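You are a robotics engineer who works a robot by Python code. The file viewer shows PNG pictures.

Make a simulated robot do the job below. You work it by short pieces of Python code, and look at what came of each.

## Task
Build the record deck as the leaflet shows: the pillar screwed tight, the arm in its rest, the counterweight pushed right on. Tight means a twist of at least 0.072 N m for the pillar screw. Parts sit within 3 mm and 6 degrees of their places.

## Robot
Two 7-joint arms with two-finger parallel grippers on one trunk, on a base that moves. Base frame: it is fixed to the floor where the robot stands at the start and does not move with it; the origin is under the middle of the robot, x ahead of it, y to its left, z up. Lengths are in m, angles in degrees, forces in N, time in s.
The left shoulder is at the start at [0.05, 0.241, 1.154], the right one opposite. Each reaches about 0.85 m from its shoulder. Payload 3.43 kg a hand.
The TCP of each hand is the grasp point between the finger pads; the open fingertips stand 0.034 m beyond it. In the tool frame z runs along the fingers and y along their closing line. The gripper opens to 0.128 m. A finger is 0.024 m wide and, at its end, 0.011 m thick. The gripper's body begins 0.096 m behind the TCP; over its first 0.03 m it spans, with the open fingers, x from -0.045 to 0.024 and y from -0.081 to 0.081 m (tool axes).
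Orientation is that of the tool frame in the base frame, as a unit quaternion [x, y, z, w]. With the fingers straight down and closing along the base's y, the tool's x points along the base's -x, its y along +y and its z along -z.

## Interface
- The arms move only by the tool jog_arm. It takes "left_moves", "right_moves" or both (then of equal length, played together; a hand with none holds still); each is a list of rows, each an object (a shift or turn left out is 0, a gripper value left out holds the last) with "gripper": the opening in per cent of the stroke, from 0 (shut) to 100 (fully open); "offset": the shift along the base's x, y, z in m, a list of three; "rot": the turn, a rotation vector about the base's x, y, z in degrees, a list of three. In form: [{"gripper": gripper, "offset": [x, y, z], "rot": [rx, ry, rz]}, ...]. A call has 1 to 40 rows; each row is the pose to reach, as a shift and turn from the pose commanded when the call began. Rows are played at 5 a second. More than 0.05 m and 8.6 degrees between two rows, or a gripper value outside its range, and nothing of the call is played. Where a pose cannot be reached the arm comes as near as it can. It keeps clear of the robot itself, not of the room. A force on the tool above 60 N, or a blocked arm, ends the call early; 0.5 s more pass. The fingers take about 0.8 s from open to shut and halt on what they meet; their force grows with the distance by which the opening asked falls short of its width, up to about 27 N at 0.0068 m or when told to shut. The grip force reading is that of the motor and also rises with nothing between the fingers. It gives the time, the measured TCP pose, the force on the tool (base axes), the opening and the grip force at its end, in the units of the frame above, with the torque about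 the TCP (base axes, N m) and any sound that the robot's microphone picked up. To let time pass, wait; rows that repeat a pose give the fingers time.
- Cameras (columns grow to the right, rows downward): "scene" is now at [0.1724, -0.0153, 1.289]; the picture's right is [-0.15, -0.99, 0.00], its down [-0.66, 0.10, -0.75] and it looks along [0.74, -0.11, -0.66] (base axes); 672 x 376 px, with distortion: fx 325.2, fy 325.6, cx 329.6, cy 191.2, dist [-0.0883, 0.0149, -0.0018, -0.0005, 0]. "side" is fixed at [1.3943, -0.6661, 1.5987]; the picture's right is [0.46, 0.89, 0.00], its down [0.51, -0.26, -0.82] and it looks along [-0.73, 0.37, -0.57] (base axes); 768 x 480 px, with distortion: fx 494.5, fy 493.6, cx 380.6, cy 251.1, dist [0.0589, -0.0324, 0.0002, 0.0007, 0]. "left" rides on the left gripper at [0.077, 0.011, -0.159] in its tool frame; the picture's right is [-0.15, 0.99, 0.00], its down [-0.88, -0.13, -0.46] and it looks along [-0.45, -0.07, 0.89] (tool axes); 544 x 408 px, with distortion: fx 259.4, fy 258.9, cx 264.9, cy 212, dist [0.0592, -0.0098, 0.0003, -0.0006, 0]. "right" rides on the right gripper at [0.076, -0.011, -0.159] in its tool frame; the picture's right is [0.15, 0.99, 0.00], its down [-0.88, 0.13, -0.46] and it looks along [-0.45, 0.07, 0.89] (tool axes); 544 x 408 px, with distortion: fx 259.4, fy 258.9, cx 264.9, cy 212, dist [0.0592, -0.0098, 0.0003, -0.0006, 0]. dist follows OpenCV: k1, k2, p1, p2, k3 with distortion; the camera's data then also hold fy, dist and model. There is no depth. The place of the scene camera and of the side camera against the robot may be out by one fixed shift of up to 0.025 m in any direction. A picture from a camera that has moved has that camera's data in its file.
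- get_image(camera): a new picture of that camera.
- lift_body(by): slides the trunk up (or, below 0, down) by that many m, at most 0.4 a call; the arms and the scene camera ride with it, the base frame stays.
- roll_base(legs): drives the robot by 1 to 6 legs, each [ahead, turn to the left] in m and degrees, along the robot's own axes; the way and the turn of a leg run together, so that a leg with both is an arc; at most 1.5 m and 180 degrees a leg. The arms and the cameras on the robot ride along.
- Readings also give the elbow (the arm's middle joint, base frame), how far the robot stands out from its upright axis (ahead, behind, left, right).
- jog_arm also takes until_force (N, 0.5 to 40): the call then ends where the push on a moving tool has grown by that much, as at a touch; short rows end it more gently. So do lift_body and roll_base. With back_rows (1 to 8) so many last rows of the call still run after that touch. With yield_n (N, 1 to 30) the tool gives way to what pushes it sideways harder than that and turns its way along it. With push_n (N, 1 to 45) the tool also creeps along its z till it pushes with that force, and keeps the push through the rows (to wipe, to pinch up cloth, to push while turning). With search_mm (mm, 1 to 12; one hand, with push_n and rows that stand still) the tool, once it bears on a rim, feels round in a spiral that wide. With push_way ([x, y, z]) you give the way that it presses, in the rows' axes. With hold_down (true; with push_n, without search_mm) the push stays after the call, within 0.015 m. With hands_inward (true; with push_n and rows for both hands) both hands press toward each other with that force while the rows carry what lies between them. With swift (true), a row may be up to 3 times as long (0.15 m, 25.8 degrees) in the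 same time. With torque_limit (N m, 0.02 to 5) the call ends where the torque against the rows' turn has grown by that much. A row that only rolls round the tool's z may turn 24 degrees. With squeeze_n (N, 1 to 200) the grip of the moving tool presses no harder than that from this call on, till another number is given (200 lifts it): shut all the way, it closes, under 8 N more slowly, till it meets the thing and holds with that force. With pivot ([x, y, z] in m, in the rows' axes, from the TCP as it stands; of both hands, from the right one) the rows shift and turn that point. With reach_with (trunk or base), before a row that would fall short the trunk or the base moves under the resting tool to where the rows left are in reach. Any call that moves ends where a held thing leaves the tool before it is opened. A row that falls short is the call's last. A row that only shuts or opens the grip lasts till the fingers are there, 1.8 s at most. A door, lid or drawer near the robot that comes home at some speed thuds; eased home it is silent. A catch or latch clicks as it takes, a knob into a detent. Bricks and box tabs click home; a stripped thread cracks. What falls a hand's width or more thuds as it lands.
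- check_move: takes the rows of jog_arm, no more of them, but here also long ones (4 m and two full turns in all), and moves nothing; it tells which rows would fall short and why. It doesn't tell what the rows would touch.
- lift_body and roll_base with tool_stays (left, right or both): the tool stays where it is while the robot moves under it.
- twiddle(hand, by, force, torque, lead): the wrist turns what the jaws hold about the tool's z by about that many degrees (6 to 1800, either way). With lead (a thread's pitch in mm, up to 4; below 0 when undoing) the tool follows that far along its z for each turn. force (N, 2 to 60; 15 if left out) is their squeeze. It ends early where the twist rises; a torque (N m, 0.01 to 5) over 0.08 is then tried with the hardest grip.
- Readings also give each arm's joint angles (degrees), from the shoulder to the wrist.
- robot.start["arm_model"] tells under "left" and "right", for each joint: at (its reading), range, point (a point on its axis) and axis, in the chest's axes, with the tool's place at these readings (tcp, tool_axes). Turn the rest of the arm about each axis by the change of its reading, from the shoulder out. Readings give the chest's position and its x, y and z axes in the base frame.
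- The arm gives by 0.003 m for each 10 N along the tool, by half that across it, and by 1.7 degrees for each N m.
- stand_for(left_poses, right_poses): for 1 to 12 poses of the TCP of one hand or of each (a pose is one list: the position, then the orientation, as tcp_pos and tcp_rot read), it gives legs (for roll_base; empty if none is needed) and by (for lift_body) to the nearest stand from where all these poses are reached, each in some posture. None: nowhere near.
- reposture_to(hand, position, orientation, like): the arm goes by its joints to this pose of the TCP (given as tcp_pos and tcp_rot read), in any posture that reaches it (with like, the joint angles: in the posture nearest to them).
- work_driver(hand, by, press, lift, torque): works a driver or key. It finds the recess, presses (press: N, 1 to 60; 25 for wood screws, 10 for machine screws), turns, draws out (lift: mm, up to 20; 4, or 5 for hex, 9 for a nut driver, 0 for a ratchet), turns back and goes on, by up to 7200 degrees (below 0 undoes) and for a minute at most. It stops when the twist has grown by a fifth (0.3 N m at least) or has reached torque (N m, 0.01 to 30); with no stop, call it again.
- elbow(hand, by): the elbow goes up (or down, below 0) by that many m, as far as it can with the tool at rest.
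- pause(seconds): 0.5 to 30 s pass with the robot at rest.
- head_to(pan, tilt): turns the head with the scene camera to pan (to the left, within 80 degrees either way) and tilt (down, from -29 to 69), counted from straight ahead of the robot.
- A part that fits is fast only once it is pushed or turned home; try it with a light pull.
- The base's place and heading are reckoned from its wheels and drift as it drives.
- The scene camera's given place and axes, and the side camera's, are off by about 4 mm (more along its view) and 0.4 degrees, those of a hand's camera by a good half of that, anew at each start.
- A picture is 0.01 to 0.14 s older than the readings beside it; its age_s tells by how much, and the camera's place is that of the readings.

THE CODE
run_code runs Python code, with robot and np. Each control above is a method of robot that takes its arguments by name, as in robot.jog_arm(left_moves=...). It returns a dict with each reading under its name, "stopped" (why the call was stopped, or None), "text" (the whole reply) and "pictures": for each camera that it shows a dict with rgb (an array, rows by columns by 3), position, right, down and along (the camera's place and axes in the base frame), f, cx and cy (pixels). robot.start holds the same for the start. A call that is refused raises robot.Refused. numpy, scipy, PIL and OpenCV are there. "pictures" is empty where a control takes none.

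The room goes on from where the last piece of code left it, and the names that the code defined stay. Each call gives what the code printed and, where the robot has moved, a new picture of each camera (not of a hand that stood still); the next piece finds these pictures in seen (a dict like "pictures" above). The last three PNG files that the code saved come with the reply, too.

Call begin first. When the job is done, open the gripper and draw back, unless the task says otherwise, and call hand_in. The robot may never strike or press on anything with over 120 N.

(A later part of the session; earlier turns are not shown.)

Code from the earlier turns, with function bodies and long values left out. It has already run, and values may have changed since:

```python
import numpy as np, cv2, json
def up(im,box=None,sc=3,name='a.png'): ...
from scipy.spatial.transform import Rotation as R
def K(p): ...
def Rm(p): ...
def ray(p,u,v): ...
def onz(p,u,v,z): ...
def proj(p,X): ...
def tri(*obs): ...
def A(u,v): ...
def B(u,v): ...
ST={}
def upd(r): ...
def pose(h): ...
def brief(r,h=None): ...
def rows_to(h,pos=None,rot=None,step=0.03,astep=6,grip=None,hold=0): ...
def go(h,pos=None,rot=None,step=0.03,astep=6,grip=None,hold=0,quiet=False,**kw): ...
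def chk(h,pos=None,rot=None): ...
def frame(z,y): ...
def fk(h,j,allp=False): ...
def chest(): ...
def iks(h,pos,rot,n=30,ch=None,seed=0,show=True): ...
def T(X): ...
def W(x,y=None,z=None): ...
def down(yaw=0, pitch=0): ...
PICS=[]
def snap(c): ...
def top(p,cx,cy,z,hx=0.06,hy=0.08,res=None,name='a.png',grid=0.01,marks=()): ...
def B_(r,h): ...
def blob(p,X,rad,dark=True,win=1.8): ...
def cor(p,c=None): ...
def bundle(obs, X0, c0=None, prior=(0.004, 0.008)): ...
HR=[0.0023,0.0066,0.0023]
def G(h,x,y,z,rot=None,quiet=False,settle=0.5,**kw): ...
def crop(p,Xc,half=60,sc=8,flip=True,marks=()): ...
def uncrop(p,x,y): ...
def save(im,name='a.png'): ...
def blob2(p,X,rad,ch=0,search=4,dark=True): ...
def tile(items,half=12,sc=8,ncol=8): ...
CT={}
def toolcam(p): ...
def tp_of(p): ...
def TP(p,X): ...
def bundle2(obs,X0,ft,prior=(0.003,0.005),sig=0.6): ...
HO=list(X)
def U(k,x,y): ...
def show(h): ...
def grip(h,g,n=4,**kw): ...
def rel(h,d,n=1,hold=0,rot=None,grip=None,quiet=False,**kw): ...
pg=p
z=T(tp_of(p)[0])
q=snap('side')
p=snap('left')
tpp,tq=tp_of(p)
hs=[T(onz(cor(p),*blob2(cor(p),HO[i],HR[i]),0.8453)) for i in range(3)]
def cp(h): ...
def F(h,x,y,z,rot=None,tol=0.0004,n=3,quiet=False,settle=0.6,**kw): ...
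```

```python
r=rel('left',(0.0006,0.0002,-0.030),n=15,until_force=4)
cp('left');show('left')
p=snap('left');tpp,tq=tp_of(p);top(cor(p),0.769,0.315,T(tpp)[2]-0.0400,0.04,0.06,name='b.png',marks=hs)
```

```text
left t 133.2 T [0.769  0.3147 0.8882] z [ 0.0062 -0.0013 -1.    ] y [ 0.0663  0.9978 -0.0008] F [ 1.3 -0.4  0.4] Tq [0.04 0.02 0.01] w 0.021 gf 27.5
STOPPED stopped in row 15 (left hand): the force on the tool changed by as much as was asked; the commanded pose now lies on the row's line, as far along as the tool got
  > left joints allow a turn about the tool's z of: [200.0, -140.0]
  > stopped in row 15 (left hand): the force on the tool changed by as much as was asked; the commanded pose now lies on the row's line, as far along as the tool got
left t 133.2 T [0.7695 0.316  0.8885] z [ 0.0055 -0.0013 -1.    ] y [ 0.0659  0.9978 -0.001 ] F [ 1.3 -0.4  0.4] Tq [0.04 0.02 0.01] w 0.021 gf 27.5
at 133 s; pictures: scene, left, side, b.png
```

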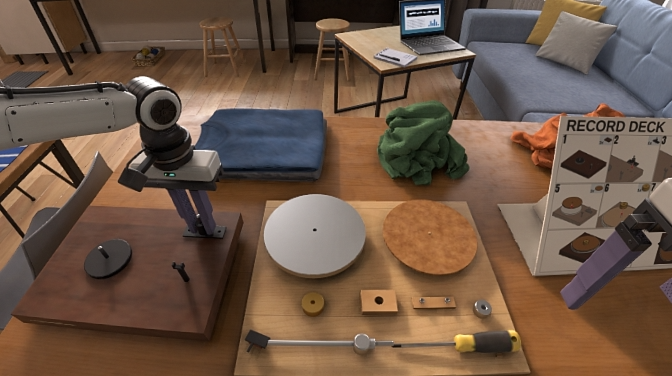

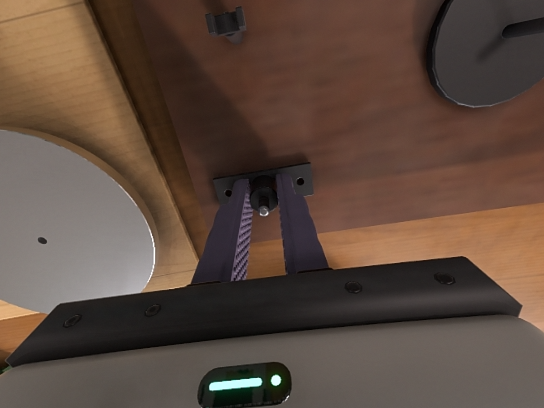

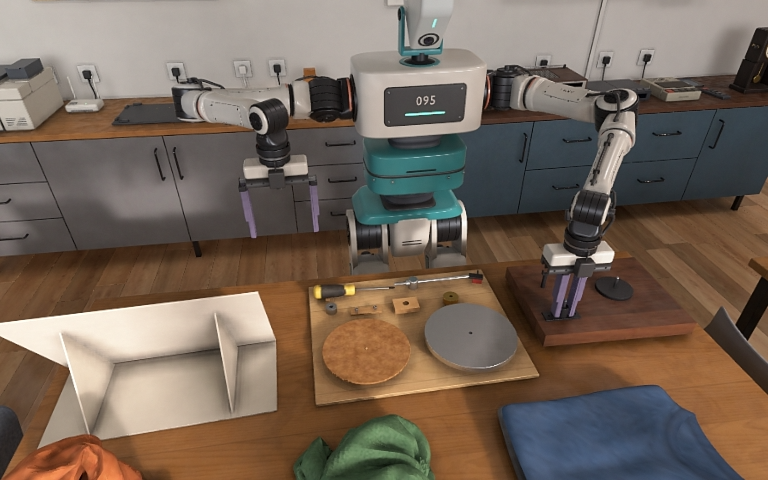

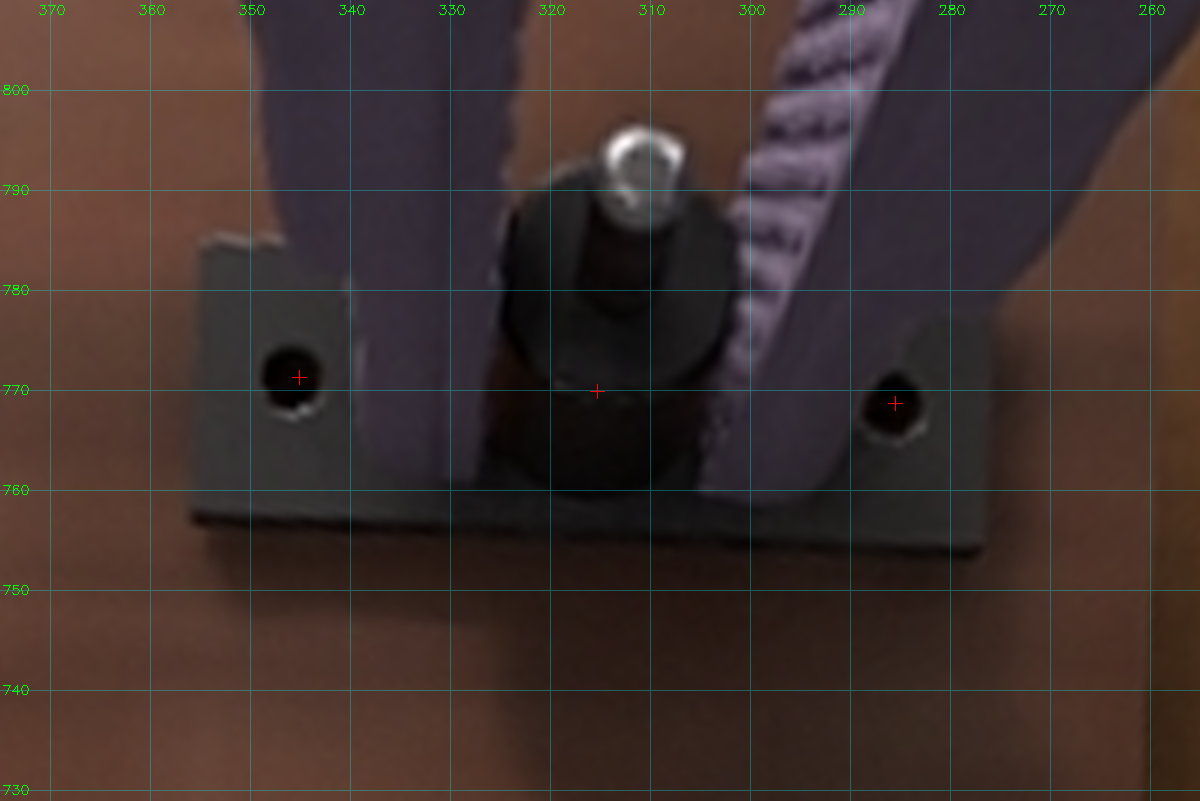

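```python
r=rel('left',(0,0,-0.004),n=4,until_force=7)
cp('left');show('left')
grip('left',30,4)
rel('left',(0,0,0.05),n=4)
G('left',0.835,0.304,0.94,down(0),grip=100) if False else None
G('left',0.79,0.315,0.945,down(0),grip=80)
p=snap('left');top(cor(p),0.769,0.315,0.8483,0.04,0.06,name='a.png',marks=hs)
```

```text
left t 134.1 T [0.7695 0.3148 0.8882] z [ 0.0062 -0.0013 -1.    ] y [ 0.0682  0.9977 -0.0008] F [-1.5  1.8  5.1] Tq [0.08 0.13 0.  ] w 0.021 gf 27.1
  > left joints allow a turn about the tool's z of: [200.0, -140.0]
left t 134.1 T [0.7701 0.3155 0.8871] z [ 0.0063 -0.0027 -1.    ] y [ 0.0645  0.9979 -0.0023] F [-1.5  1.8  5.1] Tq [0.08 0.13 0.  ] w 0.021 gf 27.1
left t 135.9 T [0.7704 0.315  0.8885] z [ 0.0042 -0.0015 -1.    ] y [ 0.0682  0.9977 -0.0012] F [-0.3  0.2  0. ] Tq [ 0.01 -0.03  0.02] w 0.0387 gf 0.1
  > left joints allow a turn about the tool's z of: [200.0, -140.0]
left t 137.1 T [0.7687 0.3175 0.9346] z [ 0.0084 -0.003  -1.    ] y [ 0.0639  0.998  -0.0024] F [-0.4  0.2  1.4] Tq [-0.   -0.02  0.03] w 0.0387 gf 0.1
  > left joints allow a turn about the tool's z of: [200.0, -140.0]
left t 138.7 T [0.7897 0.3124 0.9429] z [-0.002  -0.0003 -1.    ] y [ 0.0051  1.     -0.0003] F [0.1 0.4 0.1] Tq [ 0.02 -0.   -0.02] w 0.1022 gf 0.1
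at 139 s; pictures: scene, left, side, a.png
```

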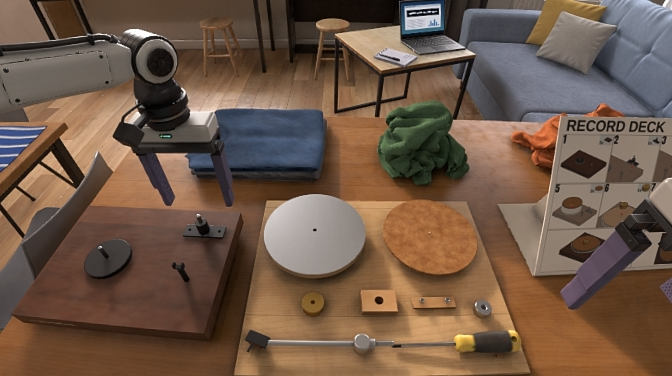

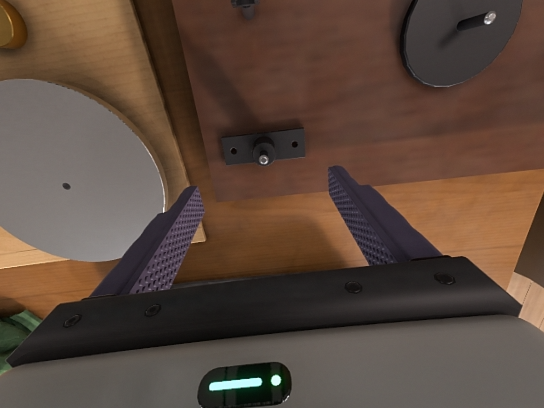

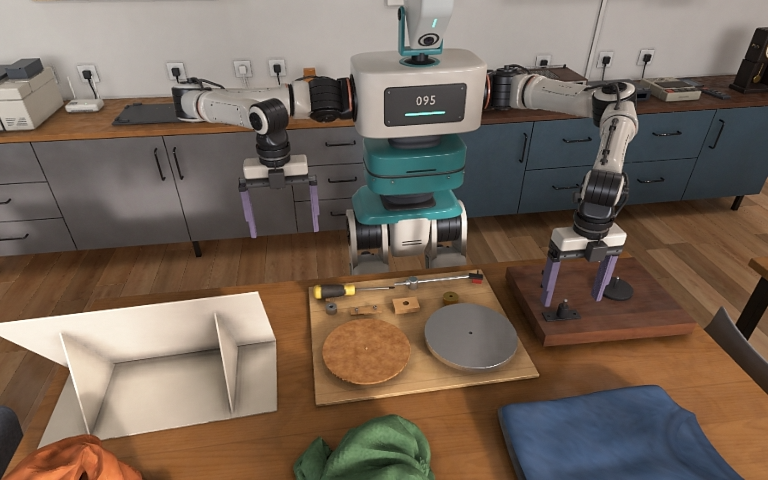

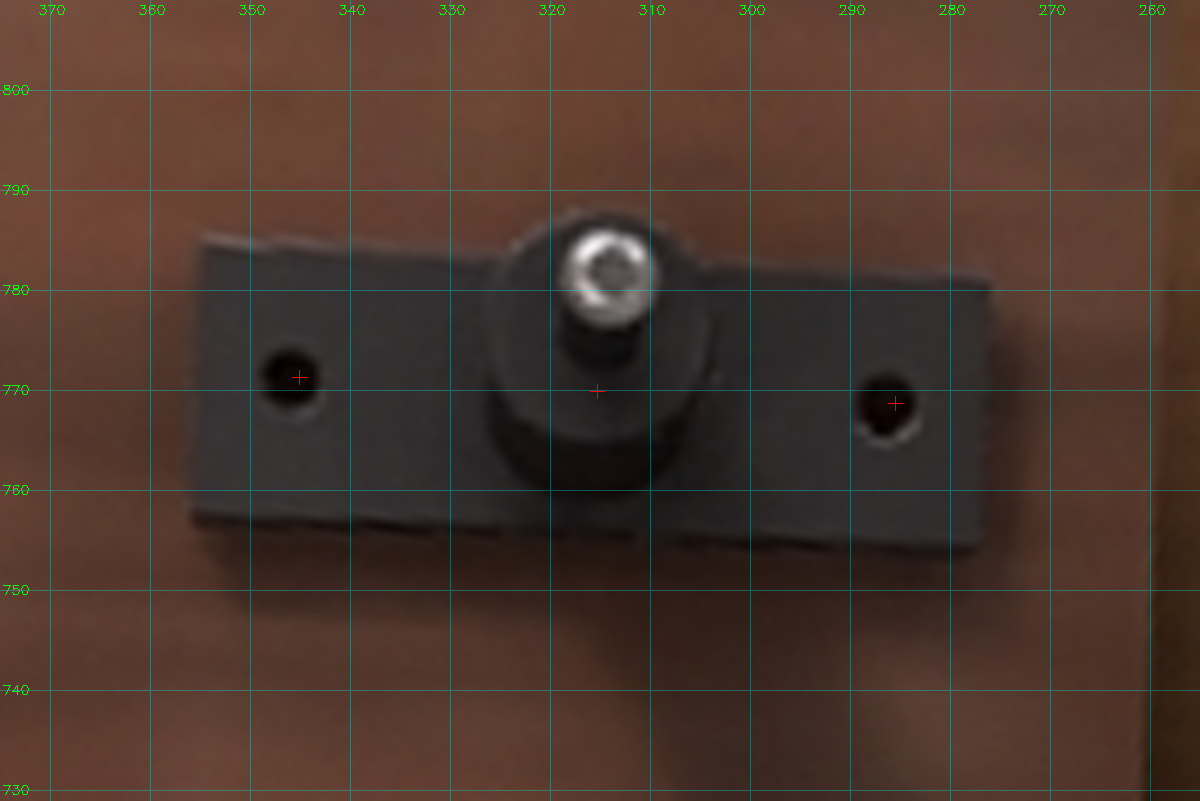

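```python
ks=(18,19,22,25,26,27)
ims=[];LC={}
for k in ks:
    ims.append(crop(PICS[k],W(0.641,-0.107,0.822),50,5,flip=False));LC[k]=PICS[k]['lastcrop']
save(np.vstack([np.hstack(ims[:3]),np.hstack(ims[3:])]),'a.png')
for y in(-0.084,-0.129):
    for yaw in(-90,):
        print(y,yaw);iks('left',W(0.641,y,0.855),down(yaw),n=12)
        chk('left',W(0.641,y,0.86),down(yaw))
print(ST['left_joint angles'])
```

```text
-0.084 -90
  margin 2 [ 75. -21. -92.  51.  77. -84. -17.] elbow [0.57 0.02 1.13]
  margin 2 [  76.  -21.  -94.   51. -101.   83.  163.] elbow [0.57 0.02 1.13]
left hand would fall short: row 11 (row 11: the arm would meet the robot's body; short by 0.027 m and 6.0 degrees; no clear posture reaches the last pose from here; it does with the base 0.1 m ahead and 0.0 to the left and the trunk moved by -0.15; it does with the tool turned by [-13.0, -7.0, 0.0] degrees about the base axes; with reach_with the robot looks for a place from which the rows are in reach)
-0.129 -90
left hand would fall short: row 10, 11 (row 10: the arm would meet the robot's body; short by 0.035 m and 7.0 degrees; no clear posture reaches the last pose from here; it does with the tool turned by [-27.0, -14.0, 0.0] degrees about the base axes; with reach_with the robot looks for a place from which the rows are in reach)
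[98.5, 30.0, -110.3, 67.8, 103.2, -78.3, 34.8]
at 139 s; pictures: scene, side, a.png
```

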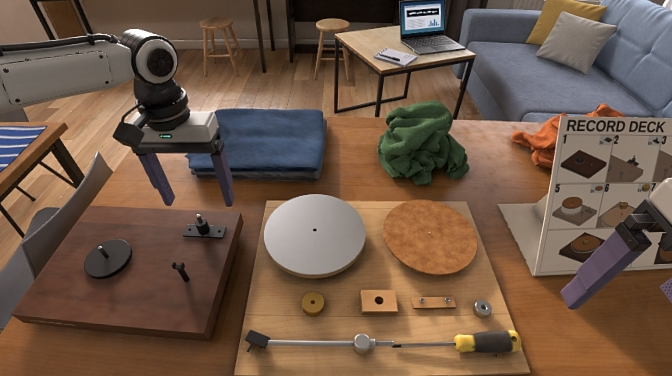

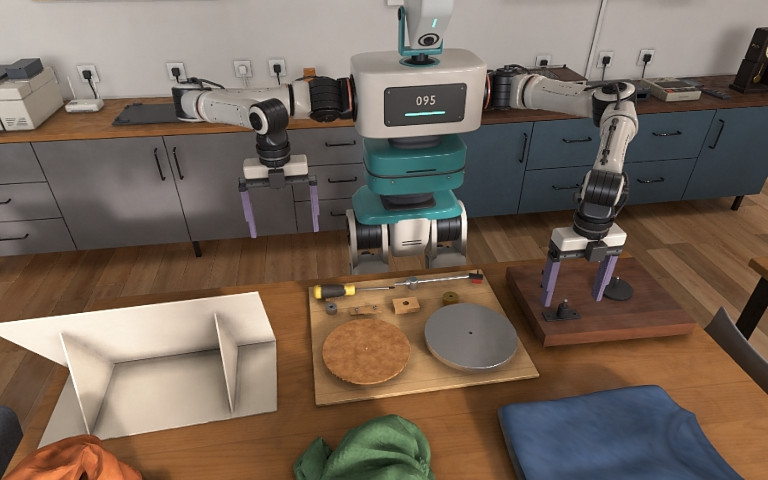

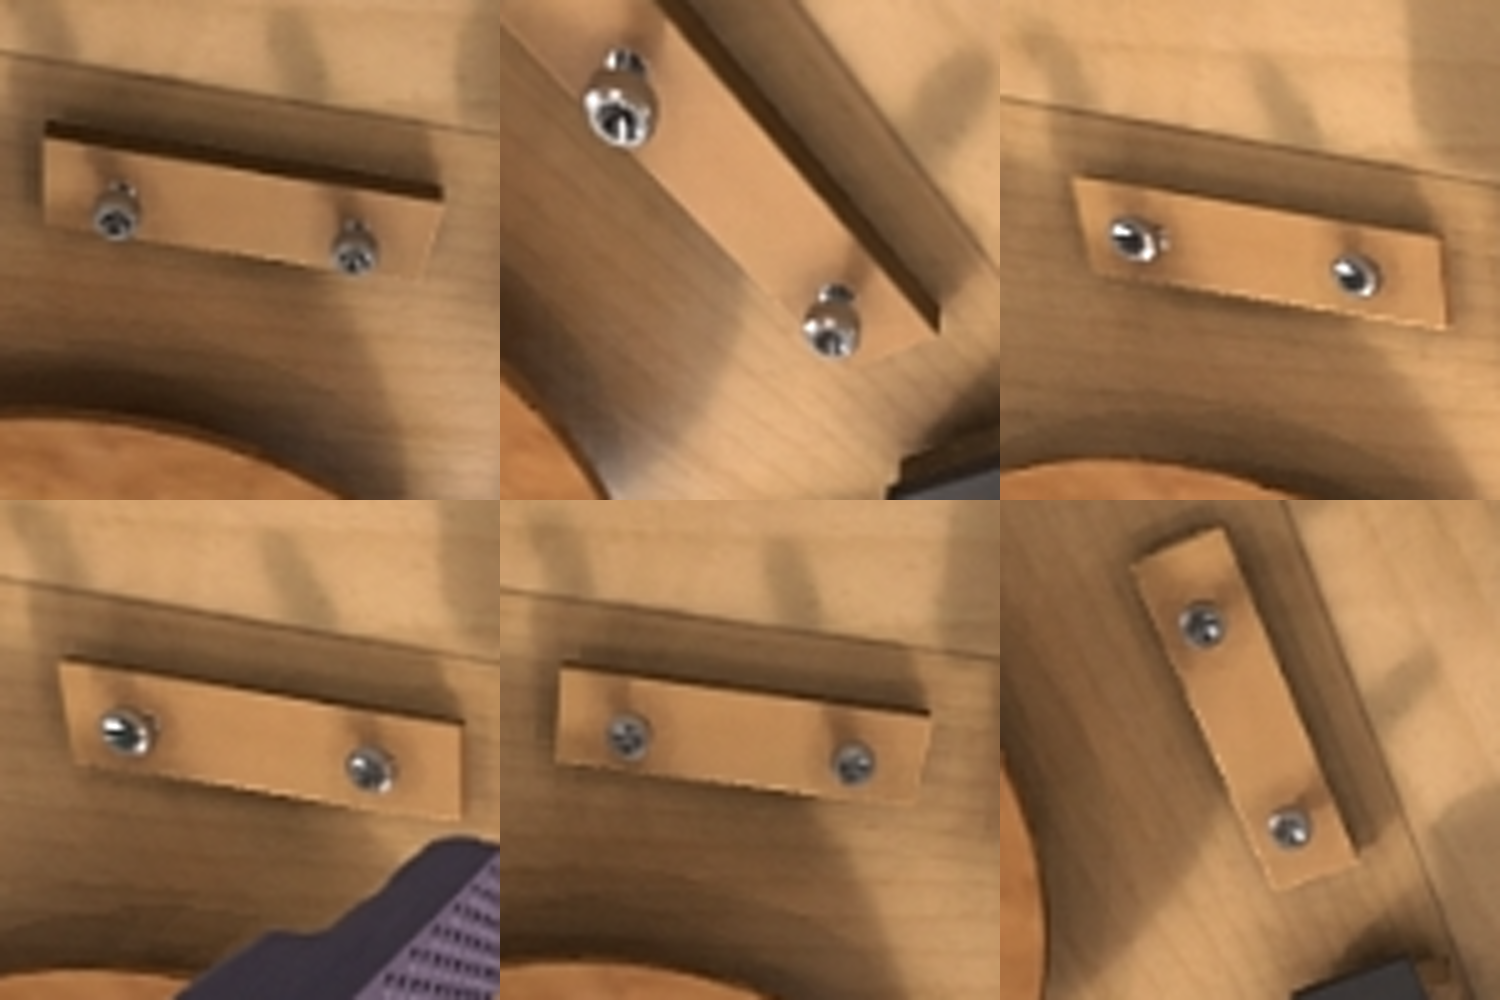

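```python
for nm,o in dict(sR=[U(18,116,224),U(19,620,121),U(22,1130,238),U(25,121,733),U(26,628,739),U(27,1202,627)],
   sL=[U(18,354,259),U(19,830,341),U(22,1354,275),U(25,369,771),U(26,853,766),U(27,1289,831)],
   baseR=[U(18,122,190),U(19,625,58)],baseL=[U(18,355,228),U(19,836,293)],
   c1=[U(18,443,200),U(19,938,332),U(22,1442,238),U(25,464,724),U(26,930,715),U(27,1358,859)]).items():
    X_,e=tri(*o);print(nm,T(X_),e)
q=snap('side');sdn=q
x0,y0,h0=ST['robot x, y, heading'];Rb=R.from_rotvec([0,0,h0],degrees=True)
im=cv2.resize(q['rgb'][40:300,320:500],None,fx=4,fy=4,interpolation=cv2.INTER_CUBIC)
off=np.array([0.0,-0.010,0.012])
for z in(0.75,0.8,0.85):
  for (a,b) in[(0.15,0.18),(0.15,-0.18),(-0.1,-0.18)]:
    u,v=proj(q,np.array([x0,y0,z])+Rb.apply([a,b,0])-off);cv2.circle(im,(int((u-320)*4),int((v-40)*4)),4,(255,0,0),-1)
save(im,'a.png')
up(PICS[15]['rgb'],(0,0,250,408),3,'b.png')
top(cor(PICS[27]),0.40,0.08,0.80,0.2,0.3,name='c.png',grid=0.05)
```

```text
sR [ 0.6418 -0.1317  0.8207] [0.001, 0.0012, 0.0004, 0.0009, 0.0007, 0.0014]
sL [ 0.6419 -0.0871  0.8202] [0.0011, 0.0016, 0.0004, 0.001, 0.0003, 0.0013]
baseR [ 0.6407 -0.1327  0.8131] [0.0011, 0.0011]
baseL [ 0.6403 -0.0885  0.814 ] [0.0011, 0.0011]
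c1 [ 0.6325 -0.0722  0.8107] [0.001, 0.0018, 0.0006, 0.0013, 0.0003, 0.0018]
at 139 s; pictures: a.png, b.png, c.png
```

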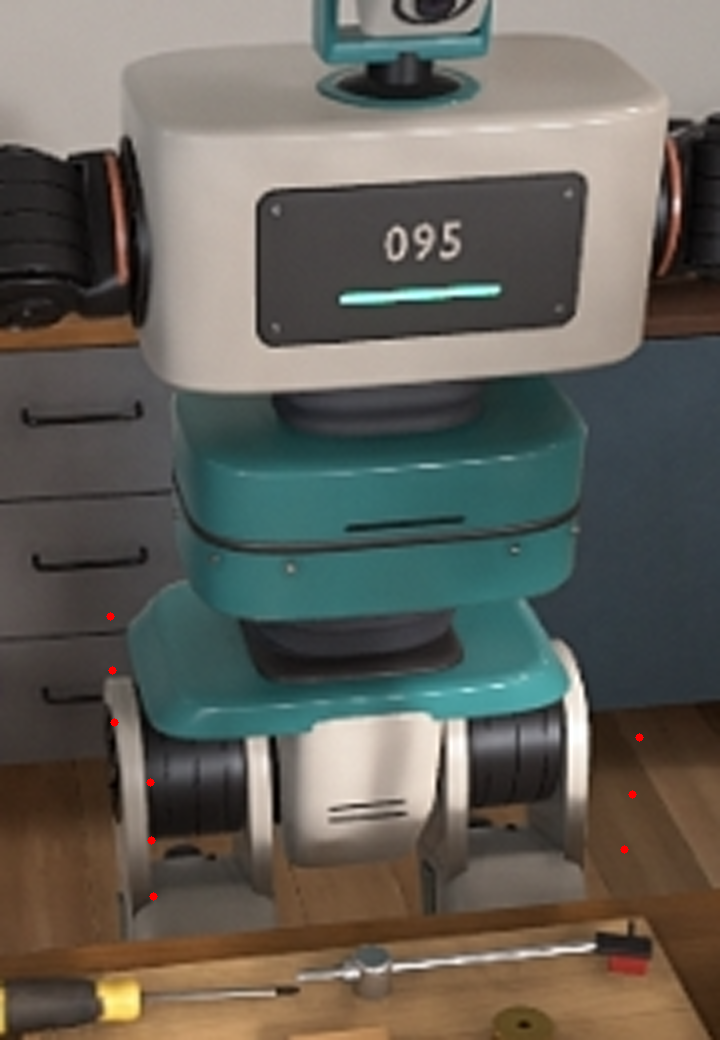

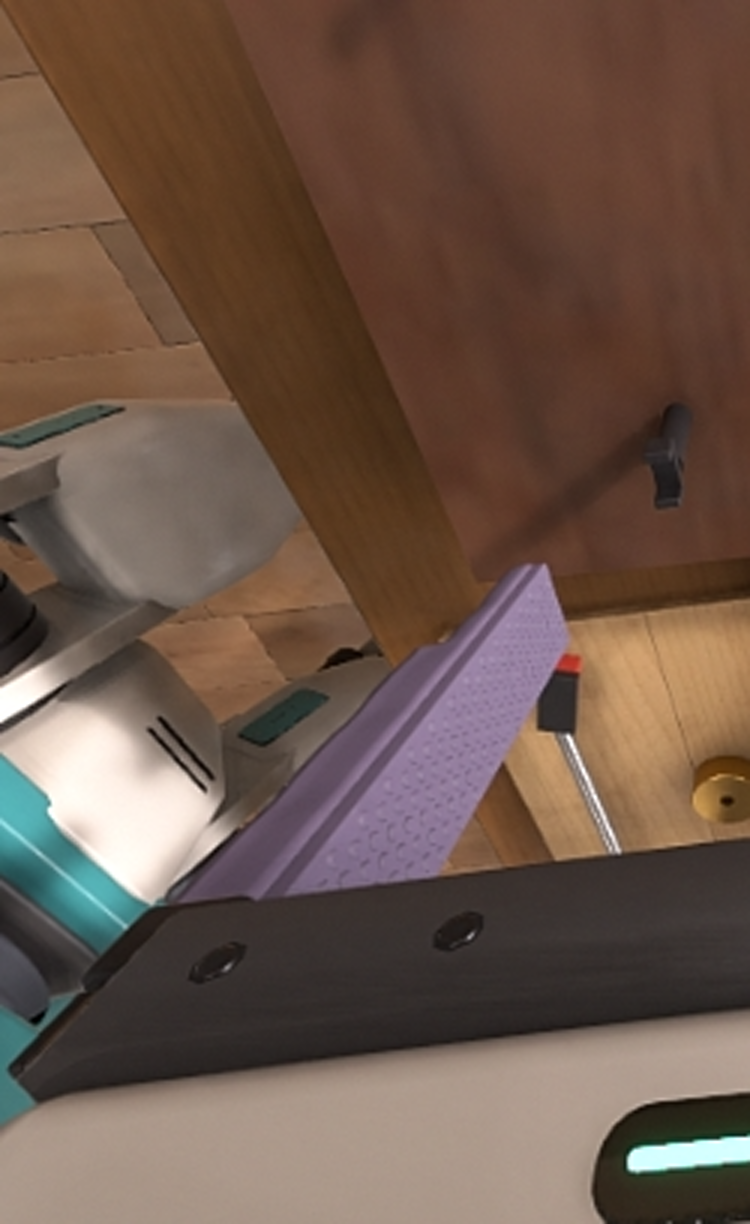

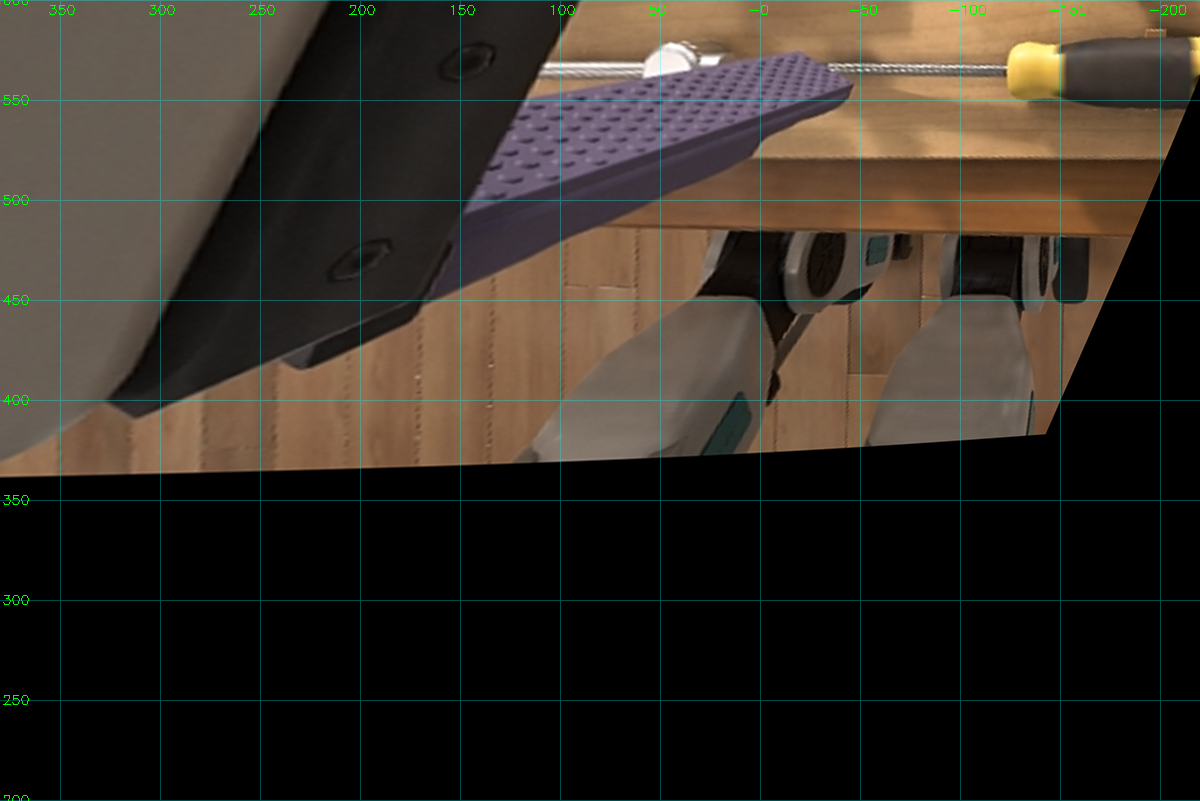

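```python
G('left',0.70,0.25,1.02,down(-20),quiet=True,grip=25)
r=upd(robot.roll_base(legs=[[0,-22]]));print(r['stopped'],ST['robot x, y, heading'],T([*ST['robot x, y, heading'][:2],0]))
show('left');show('right')
upd(robot.head_to(pan=22,tilt=48))
G('left',0.642,-0.087,0.93,down(-90),settle=1)
print(ST['left_joint angles'])
p=snap('left');top(cor(p),0.642,-0.10,0.82,0.04,0.06,name='a.png',marks=[(0.6419,-0.0871),(0.6418,-0.1317)])
```

```text
None [0.2291, 0.0148, -39.5] [0.2137 0.084  0.    ]
left t 142.4 T [0.7283 0.0582 1.0219] z [-0.0043 -0.0011 -1.    ] y [ 0.6668  0.7452 -0.0037] F [ 0.1 -0.1 -0.8] Tq [-0.    0.01  0.03] w 0.0327 gf 0.0
right t 142.4 T [ 0.3911 -0.3772  1.0297] z [ 0.004  -0.0001 -1.    ] y [0.3647 0.9311 0.0013] F [-0.4 -0.2 -0.2] Tq [-0.01 -0.    0.04] w 0.1278 gf 0.0
left t 146.9 T [ 0.6413 -0.0862  0.9297] z [-0.0012 -0.0016 -1.    ] y [ 1.      0.0018 -0.0012] F [-0.3 -0.5 -0.8] Tq [0.03 0.04 0.  ] w 0.0327 gf 0.0
[97.3, 9.6, -106.1, 84.6, 98.8, -75.8, 4.6]
at 147 s; pictures: scene, right, left, side, a.png
```

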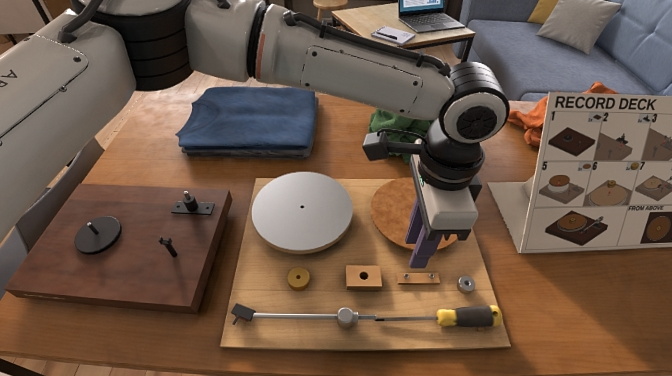

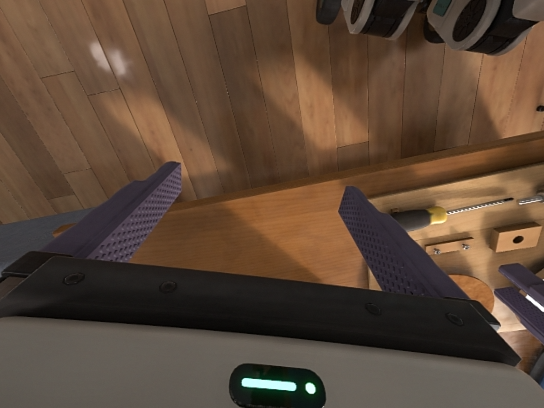

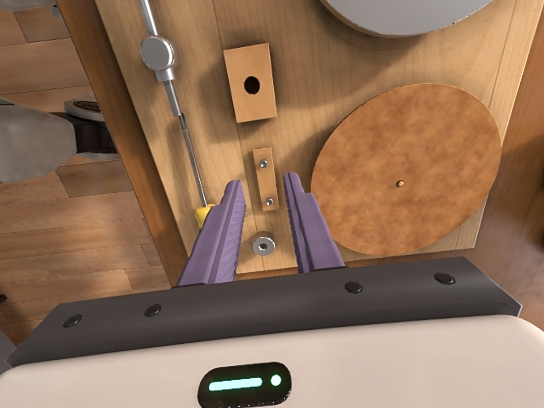

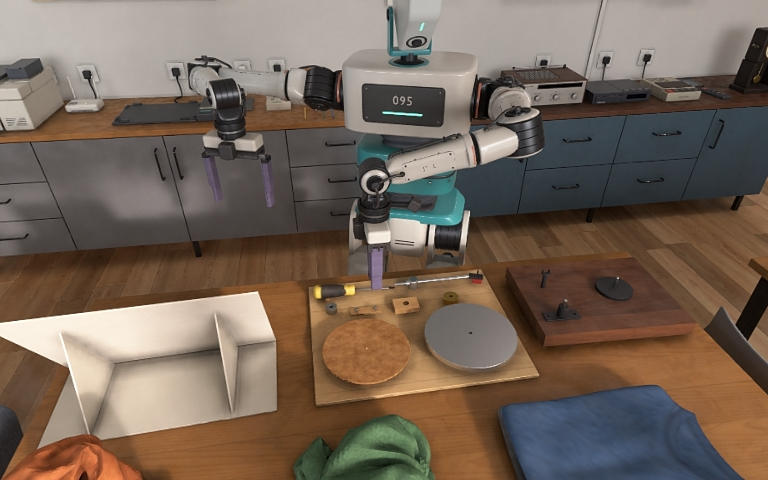

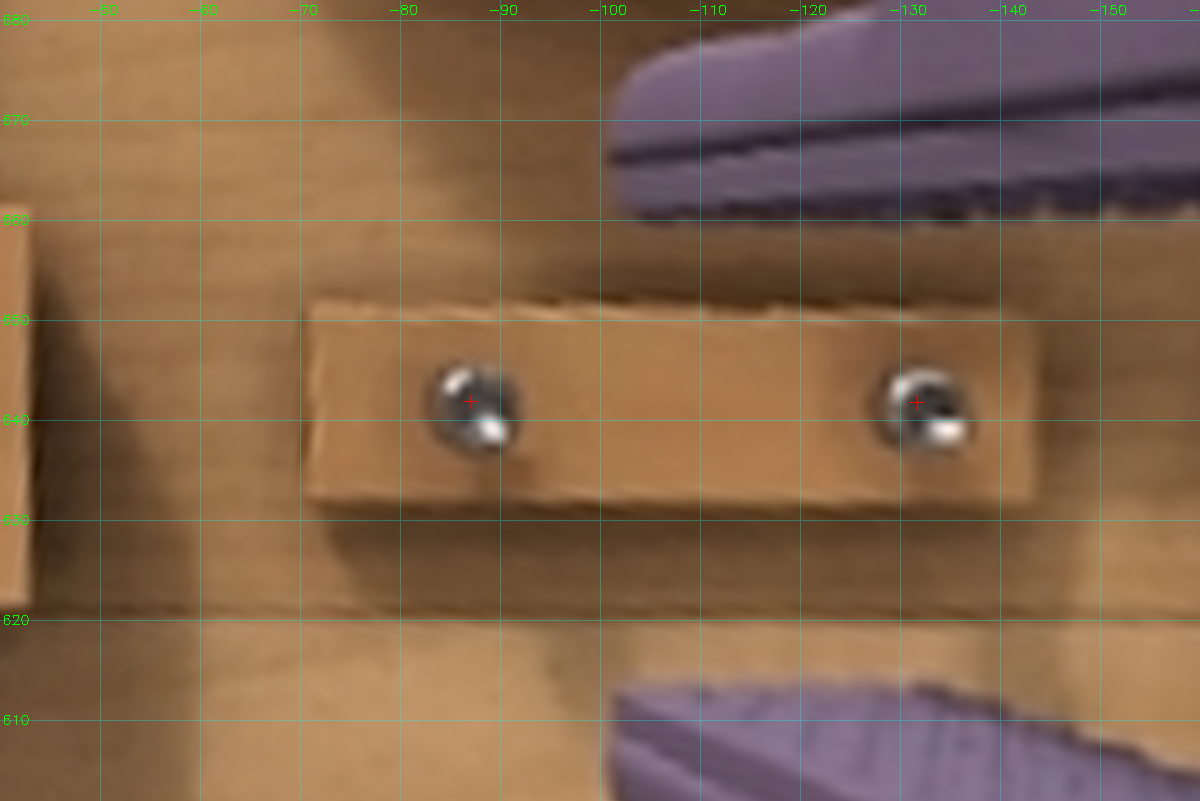

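```python
F('left',0.6413,-0.0877,0.868,down(-90),grip=13,n=1,step=0.015)
p=snap('left');top(cor(p),0.642,-0.088,0.82,0.02,0.03,name='a.png',marks=[(0.6413,-0.0877)],grid=0.005)
e=np.array([0.6413,-0.0877,0])-T(pose('left')[0]+pose('left')[1].apply([0,0,0.034]));print(e)
```

```text
err mm [-1.1 -0.3  0.8] deg 0.40
left t 151.6 T [ 0.6412 -0.0882  0.8691] z [-0.0012 -0.0031 -1.    ] y [ 1.      0.0016 -0.0012] F [-0.8  0.1 -0.6] Tq [-0.01 -0.01 -0.01] w 0.0167 gf 0.0
[ 0.0001  0.0006 -0.8351]
at 152 s; pictures: scene, left, side, a.png
```

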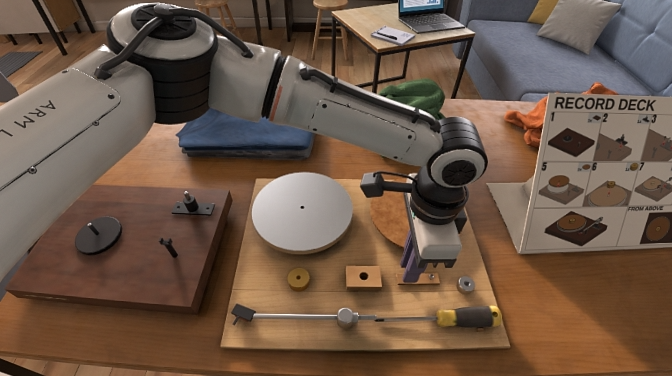

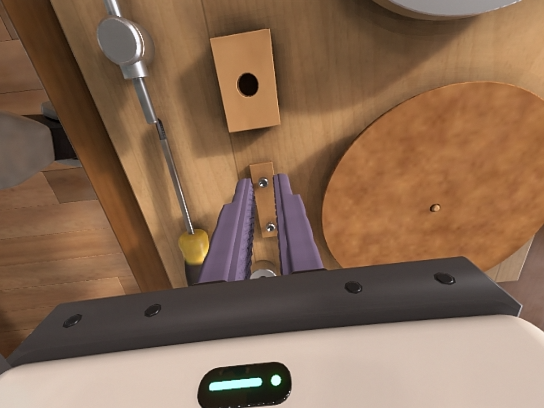

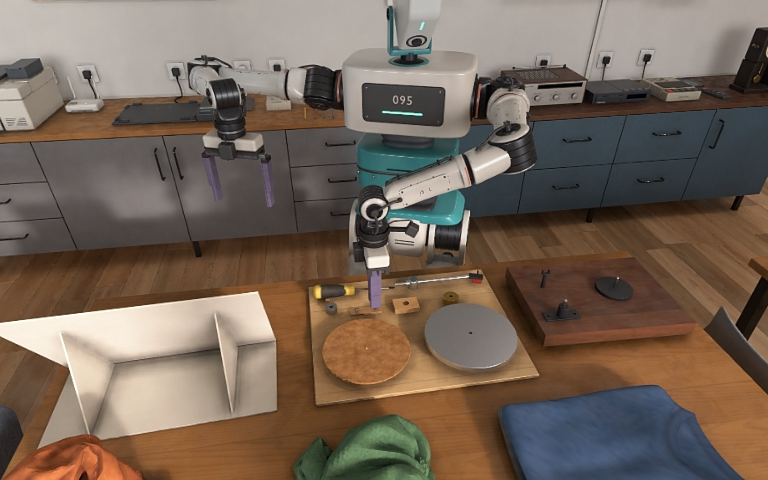

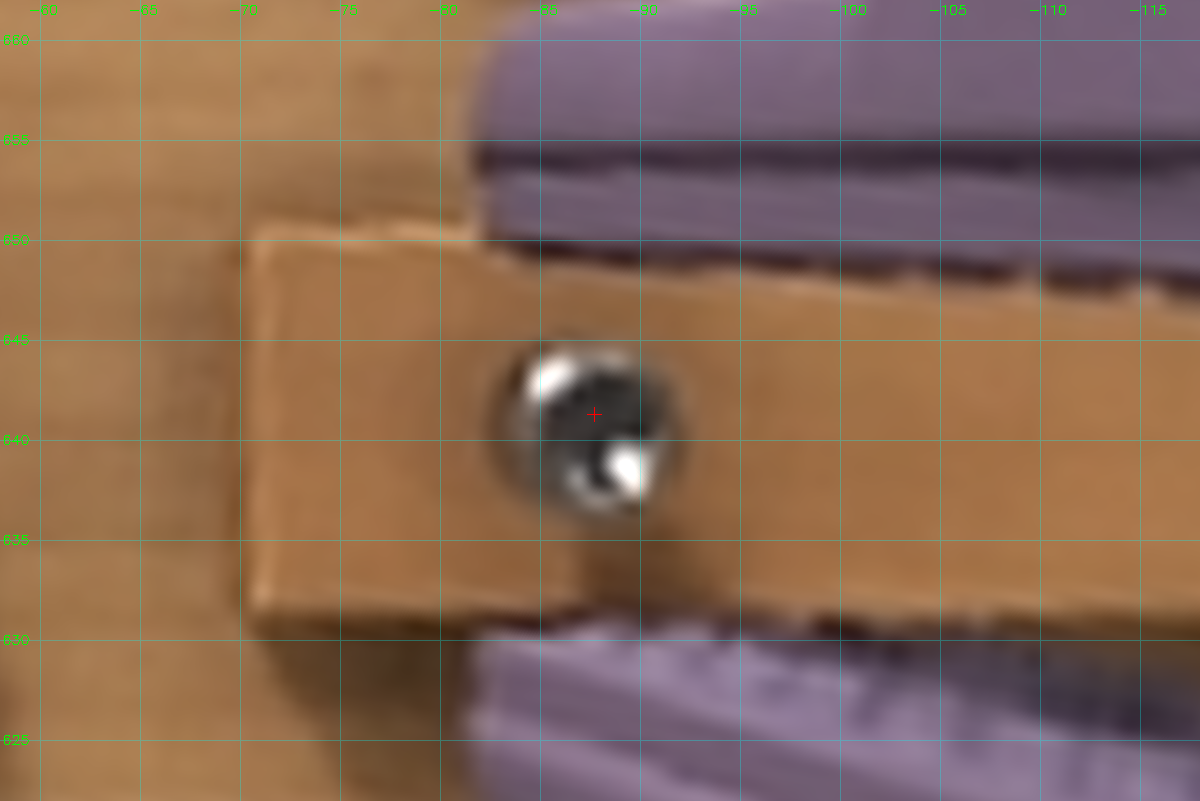

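```python
r=rel('left',(-0.0005,0.0005,-0.028),n=20,until_force=2.5)
cp('left');show('left')
p=snap('left');top(cor(p),0.642,-0.088,0.82,0.02,0.03,name='a.png',marks=[(0.6413,-0.0877)],grid=0.005)
```

```text
left t 155.5 T [ 0.6415 -0.0876  0.8487] z [-0.0012 -0.0016 -1.    ] y [ 1.      0.0018 -0.0012] F [-1.1  0.7 -0.6] Tq [-0.01  0.01  0.03] w 0.0167 gf 0.1
STOPPED stopped in row 17 (left hand): the force on the tool changed by as much as was asked; the commanded pose now lies on the row's line, as far along as the tool got
  > left joints allow a turn about the tool's z of: [170.0, -170.0]
  > stopped in row 17 (left hand): the force on the tool changed by as much as was asked; the commanded pose now lies on the row's line, as far along as the tool got
left t 155.5 T [ 0.6411 -0.0867  0.8462] z [-0.0004 -0.0024 -1.    ] y [ 1.      0.0009 -0.0004] F [-1.1  0.7 -0.6] Tq [-0.01  0.01  0.03] w 0.0167 gf 0.1
at 156 s; pictures: scene, left, side, a.png
```

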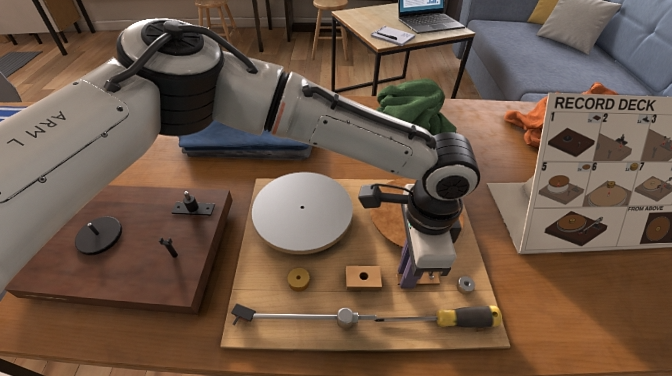

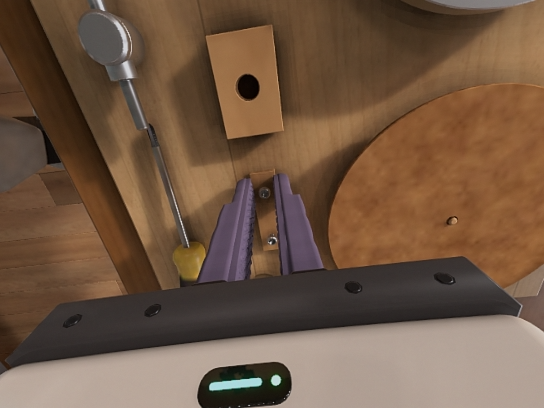

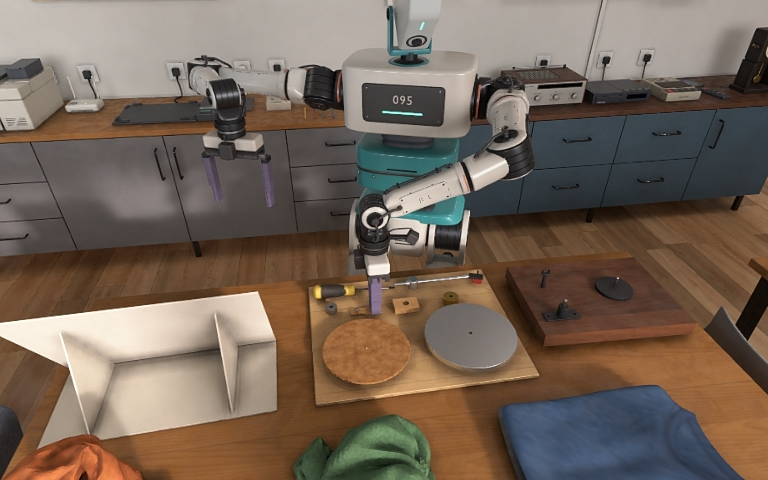

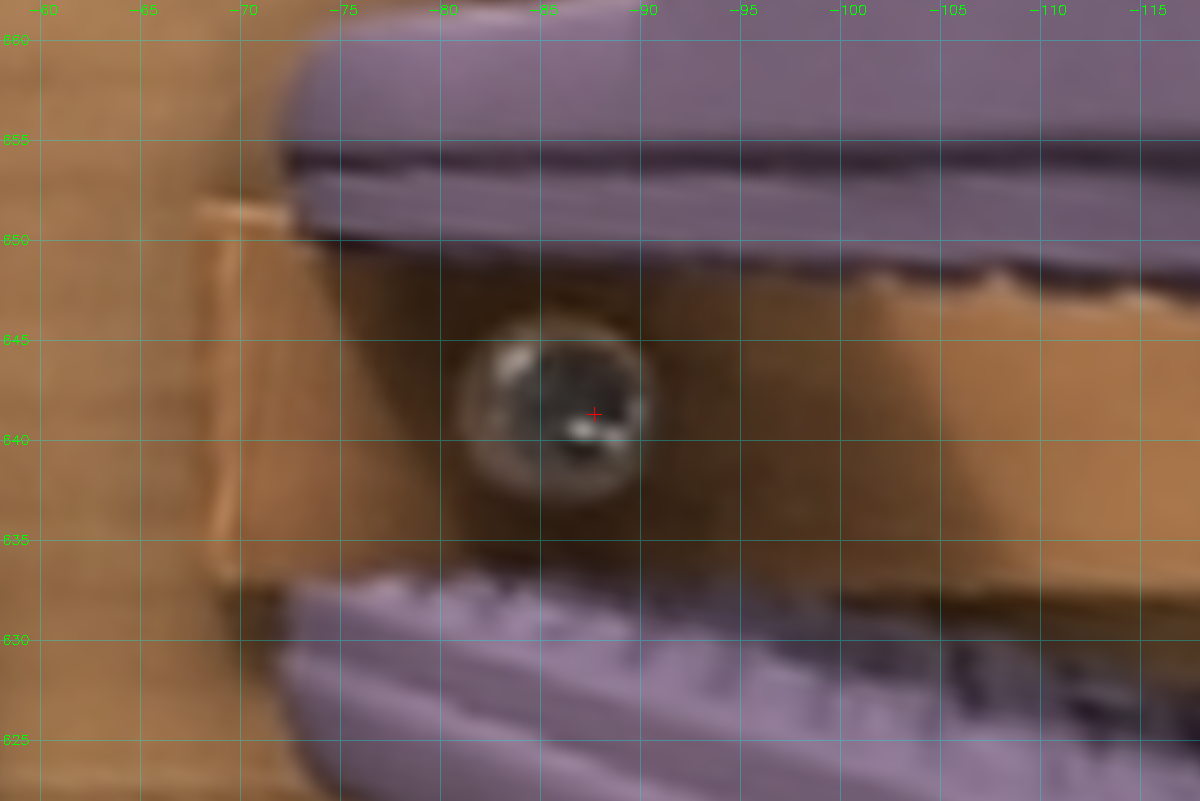

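```python
def intool(p,u,v,zt):
    a,b=tp_of(p);o,d=ray(cor(p),u,v);o=b.inv().apply(o-a);d=b.inv().apply(d);return o+d*(zt-o[2])/d[2]
def ttop(p,zt,h=0.02,name='a.png',marks=(),grid=0.005,px=900,c=(0,0)):
    # view in the tool frame on the plane z=zt: up = tool -x, left = tool +y
    a,b=tp_of(p);res=2*h/px;xs=c[0]+np.arange(-h,h,res);ys=c[1]+np.arange(h,-h,-res);X,Y=np.meshgrid(xs,ys,indexing='ij')
    P=a+b.apply(np.c_[X.ravel(),Y.ravel(),np.full(X.size,zt)]);q=cor(p)
    cc=(P-q['position'])@Rm(q).T;x=cc[:,0]/cc[:,2];y=cc[:,1]/cc[:,2];k1,k2,p1,p2,k3=p['dist'];r2=x*x+y*y;f=1+k1*r2+k2*r2*r2
    u=(x*f+2*p1*x*y+p2*(r2+2*x*x))*p['f']+p['cx'];v=(y*f+p1*(r2+2*y*y)+2*p2*x*y)*p['fy']+p['cy']
    im=cv2.remap(p['rgb'],u.reshape(X.shape).astype(np.float32),v.reshape(X.shape).astype(np.float32),cv2.INTER_CUBIC)
    im=(255*(im/255.)**0.7).astype(np.uint8);ov=im.copy()
    for g in np.arange(np.ceil((c[0]-h)/grid),(c[0]+h)/grid)*grid:
        i=int(round((g-c[0]+h)/res));cv2.line(ov,(0,i),(px,i),(0,255,255),1);cv2.putText(ov,'%.0f'%(g*1000),(2,i+4),0,0.5,(0,255,0),2)
    for g in np.arange(np.ceil((c[1]-h)/grid),(c[1]+h)/grid)*grid:
        j=int(round((c[1]+h-g)/res));cv2.line(ov,(j,0),(j,px),(0,255,255),1);cv2.putText(ov,'%.0f'%(g*1000),(j-10,14),0,0.5,(0,255,0),2)
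    im=cv2.addWeighted(ov,0.4,im,0.6,0)
    for m in marks: cv2.drawMarker(im,(int((c[1]+h-m[1])/res),int((m[0]-c[0]+h)/res)),(255,0,0),0,14,1)
    if name: save(im,name)
    return im
rel('left',(0,0,0.003),n=2,hold=2)
p=snap('left');i1=ttop(p,0.028,name=None,px=600)
grip('left',0,6)
p=snap('left');i2=ttop(p,0.028,name=None,px=600)
rel('left',(0,0,0.015),n=8)
rel('left',(0,0,0.04),n=3)
p=snap('left');i3=ttop(p,0.028,name=None,px=600);save(np.hstack([i1,i2,i3]))
```

```text
left t 156.4 T [ 0.6412 -0.088   0.8498] z [-0.0024 -0.0032 -1.    ] y [ 1.      0.0018 -0.0024] F [-0.1 -0.9 -0.7] Tq [ 0.03  0.01 -0.03] w 0.0167 gf 0.1
  > left joints allow a turn about the tool's z of: [170.0, -170.0]
left t 158.2 T [ 0.6414 -0.0879  0.8498] z [-0.0024 -0.0032 -1.    ] y [ 1.      0.0018 -0.0024] F [-0.2 -1.1 -0.1] Tq [-0.01  0.01 -0.01] w 0.0076 gf 27.0
  > left joints allow a turn about the tool's z of: [170.0, -170.0]
left t 160.2 T [ 0.6408 -0.0873  0.8648] z [-0.0024 -0.0032 -1.    ] y [ 1.     -0.001  -0.0024] F [ 0.1 -0.7 -0.4] Tq [ 0.    0.   -0.01] w 0.0076 gf 27.4
  > left joints allow a turn about the tool's z of: [170.0, -170.0]
left t 161.3 T [ 0.6415 -0.0873  0.9057] z [-0.0024 -0.0032 -1.    ] y [ 1.      0.0018 -0.0024] F [-0.2 -1.1 -0.3] Tq [-0.    0.01 -0.01] w 0.0076 gf 27.3
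  > left joints allow a turn about the tool's z of: [170.0, -170.0]
at 161 s; pictures: scene, left, side, a.png
```

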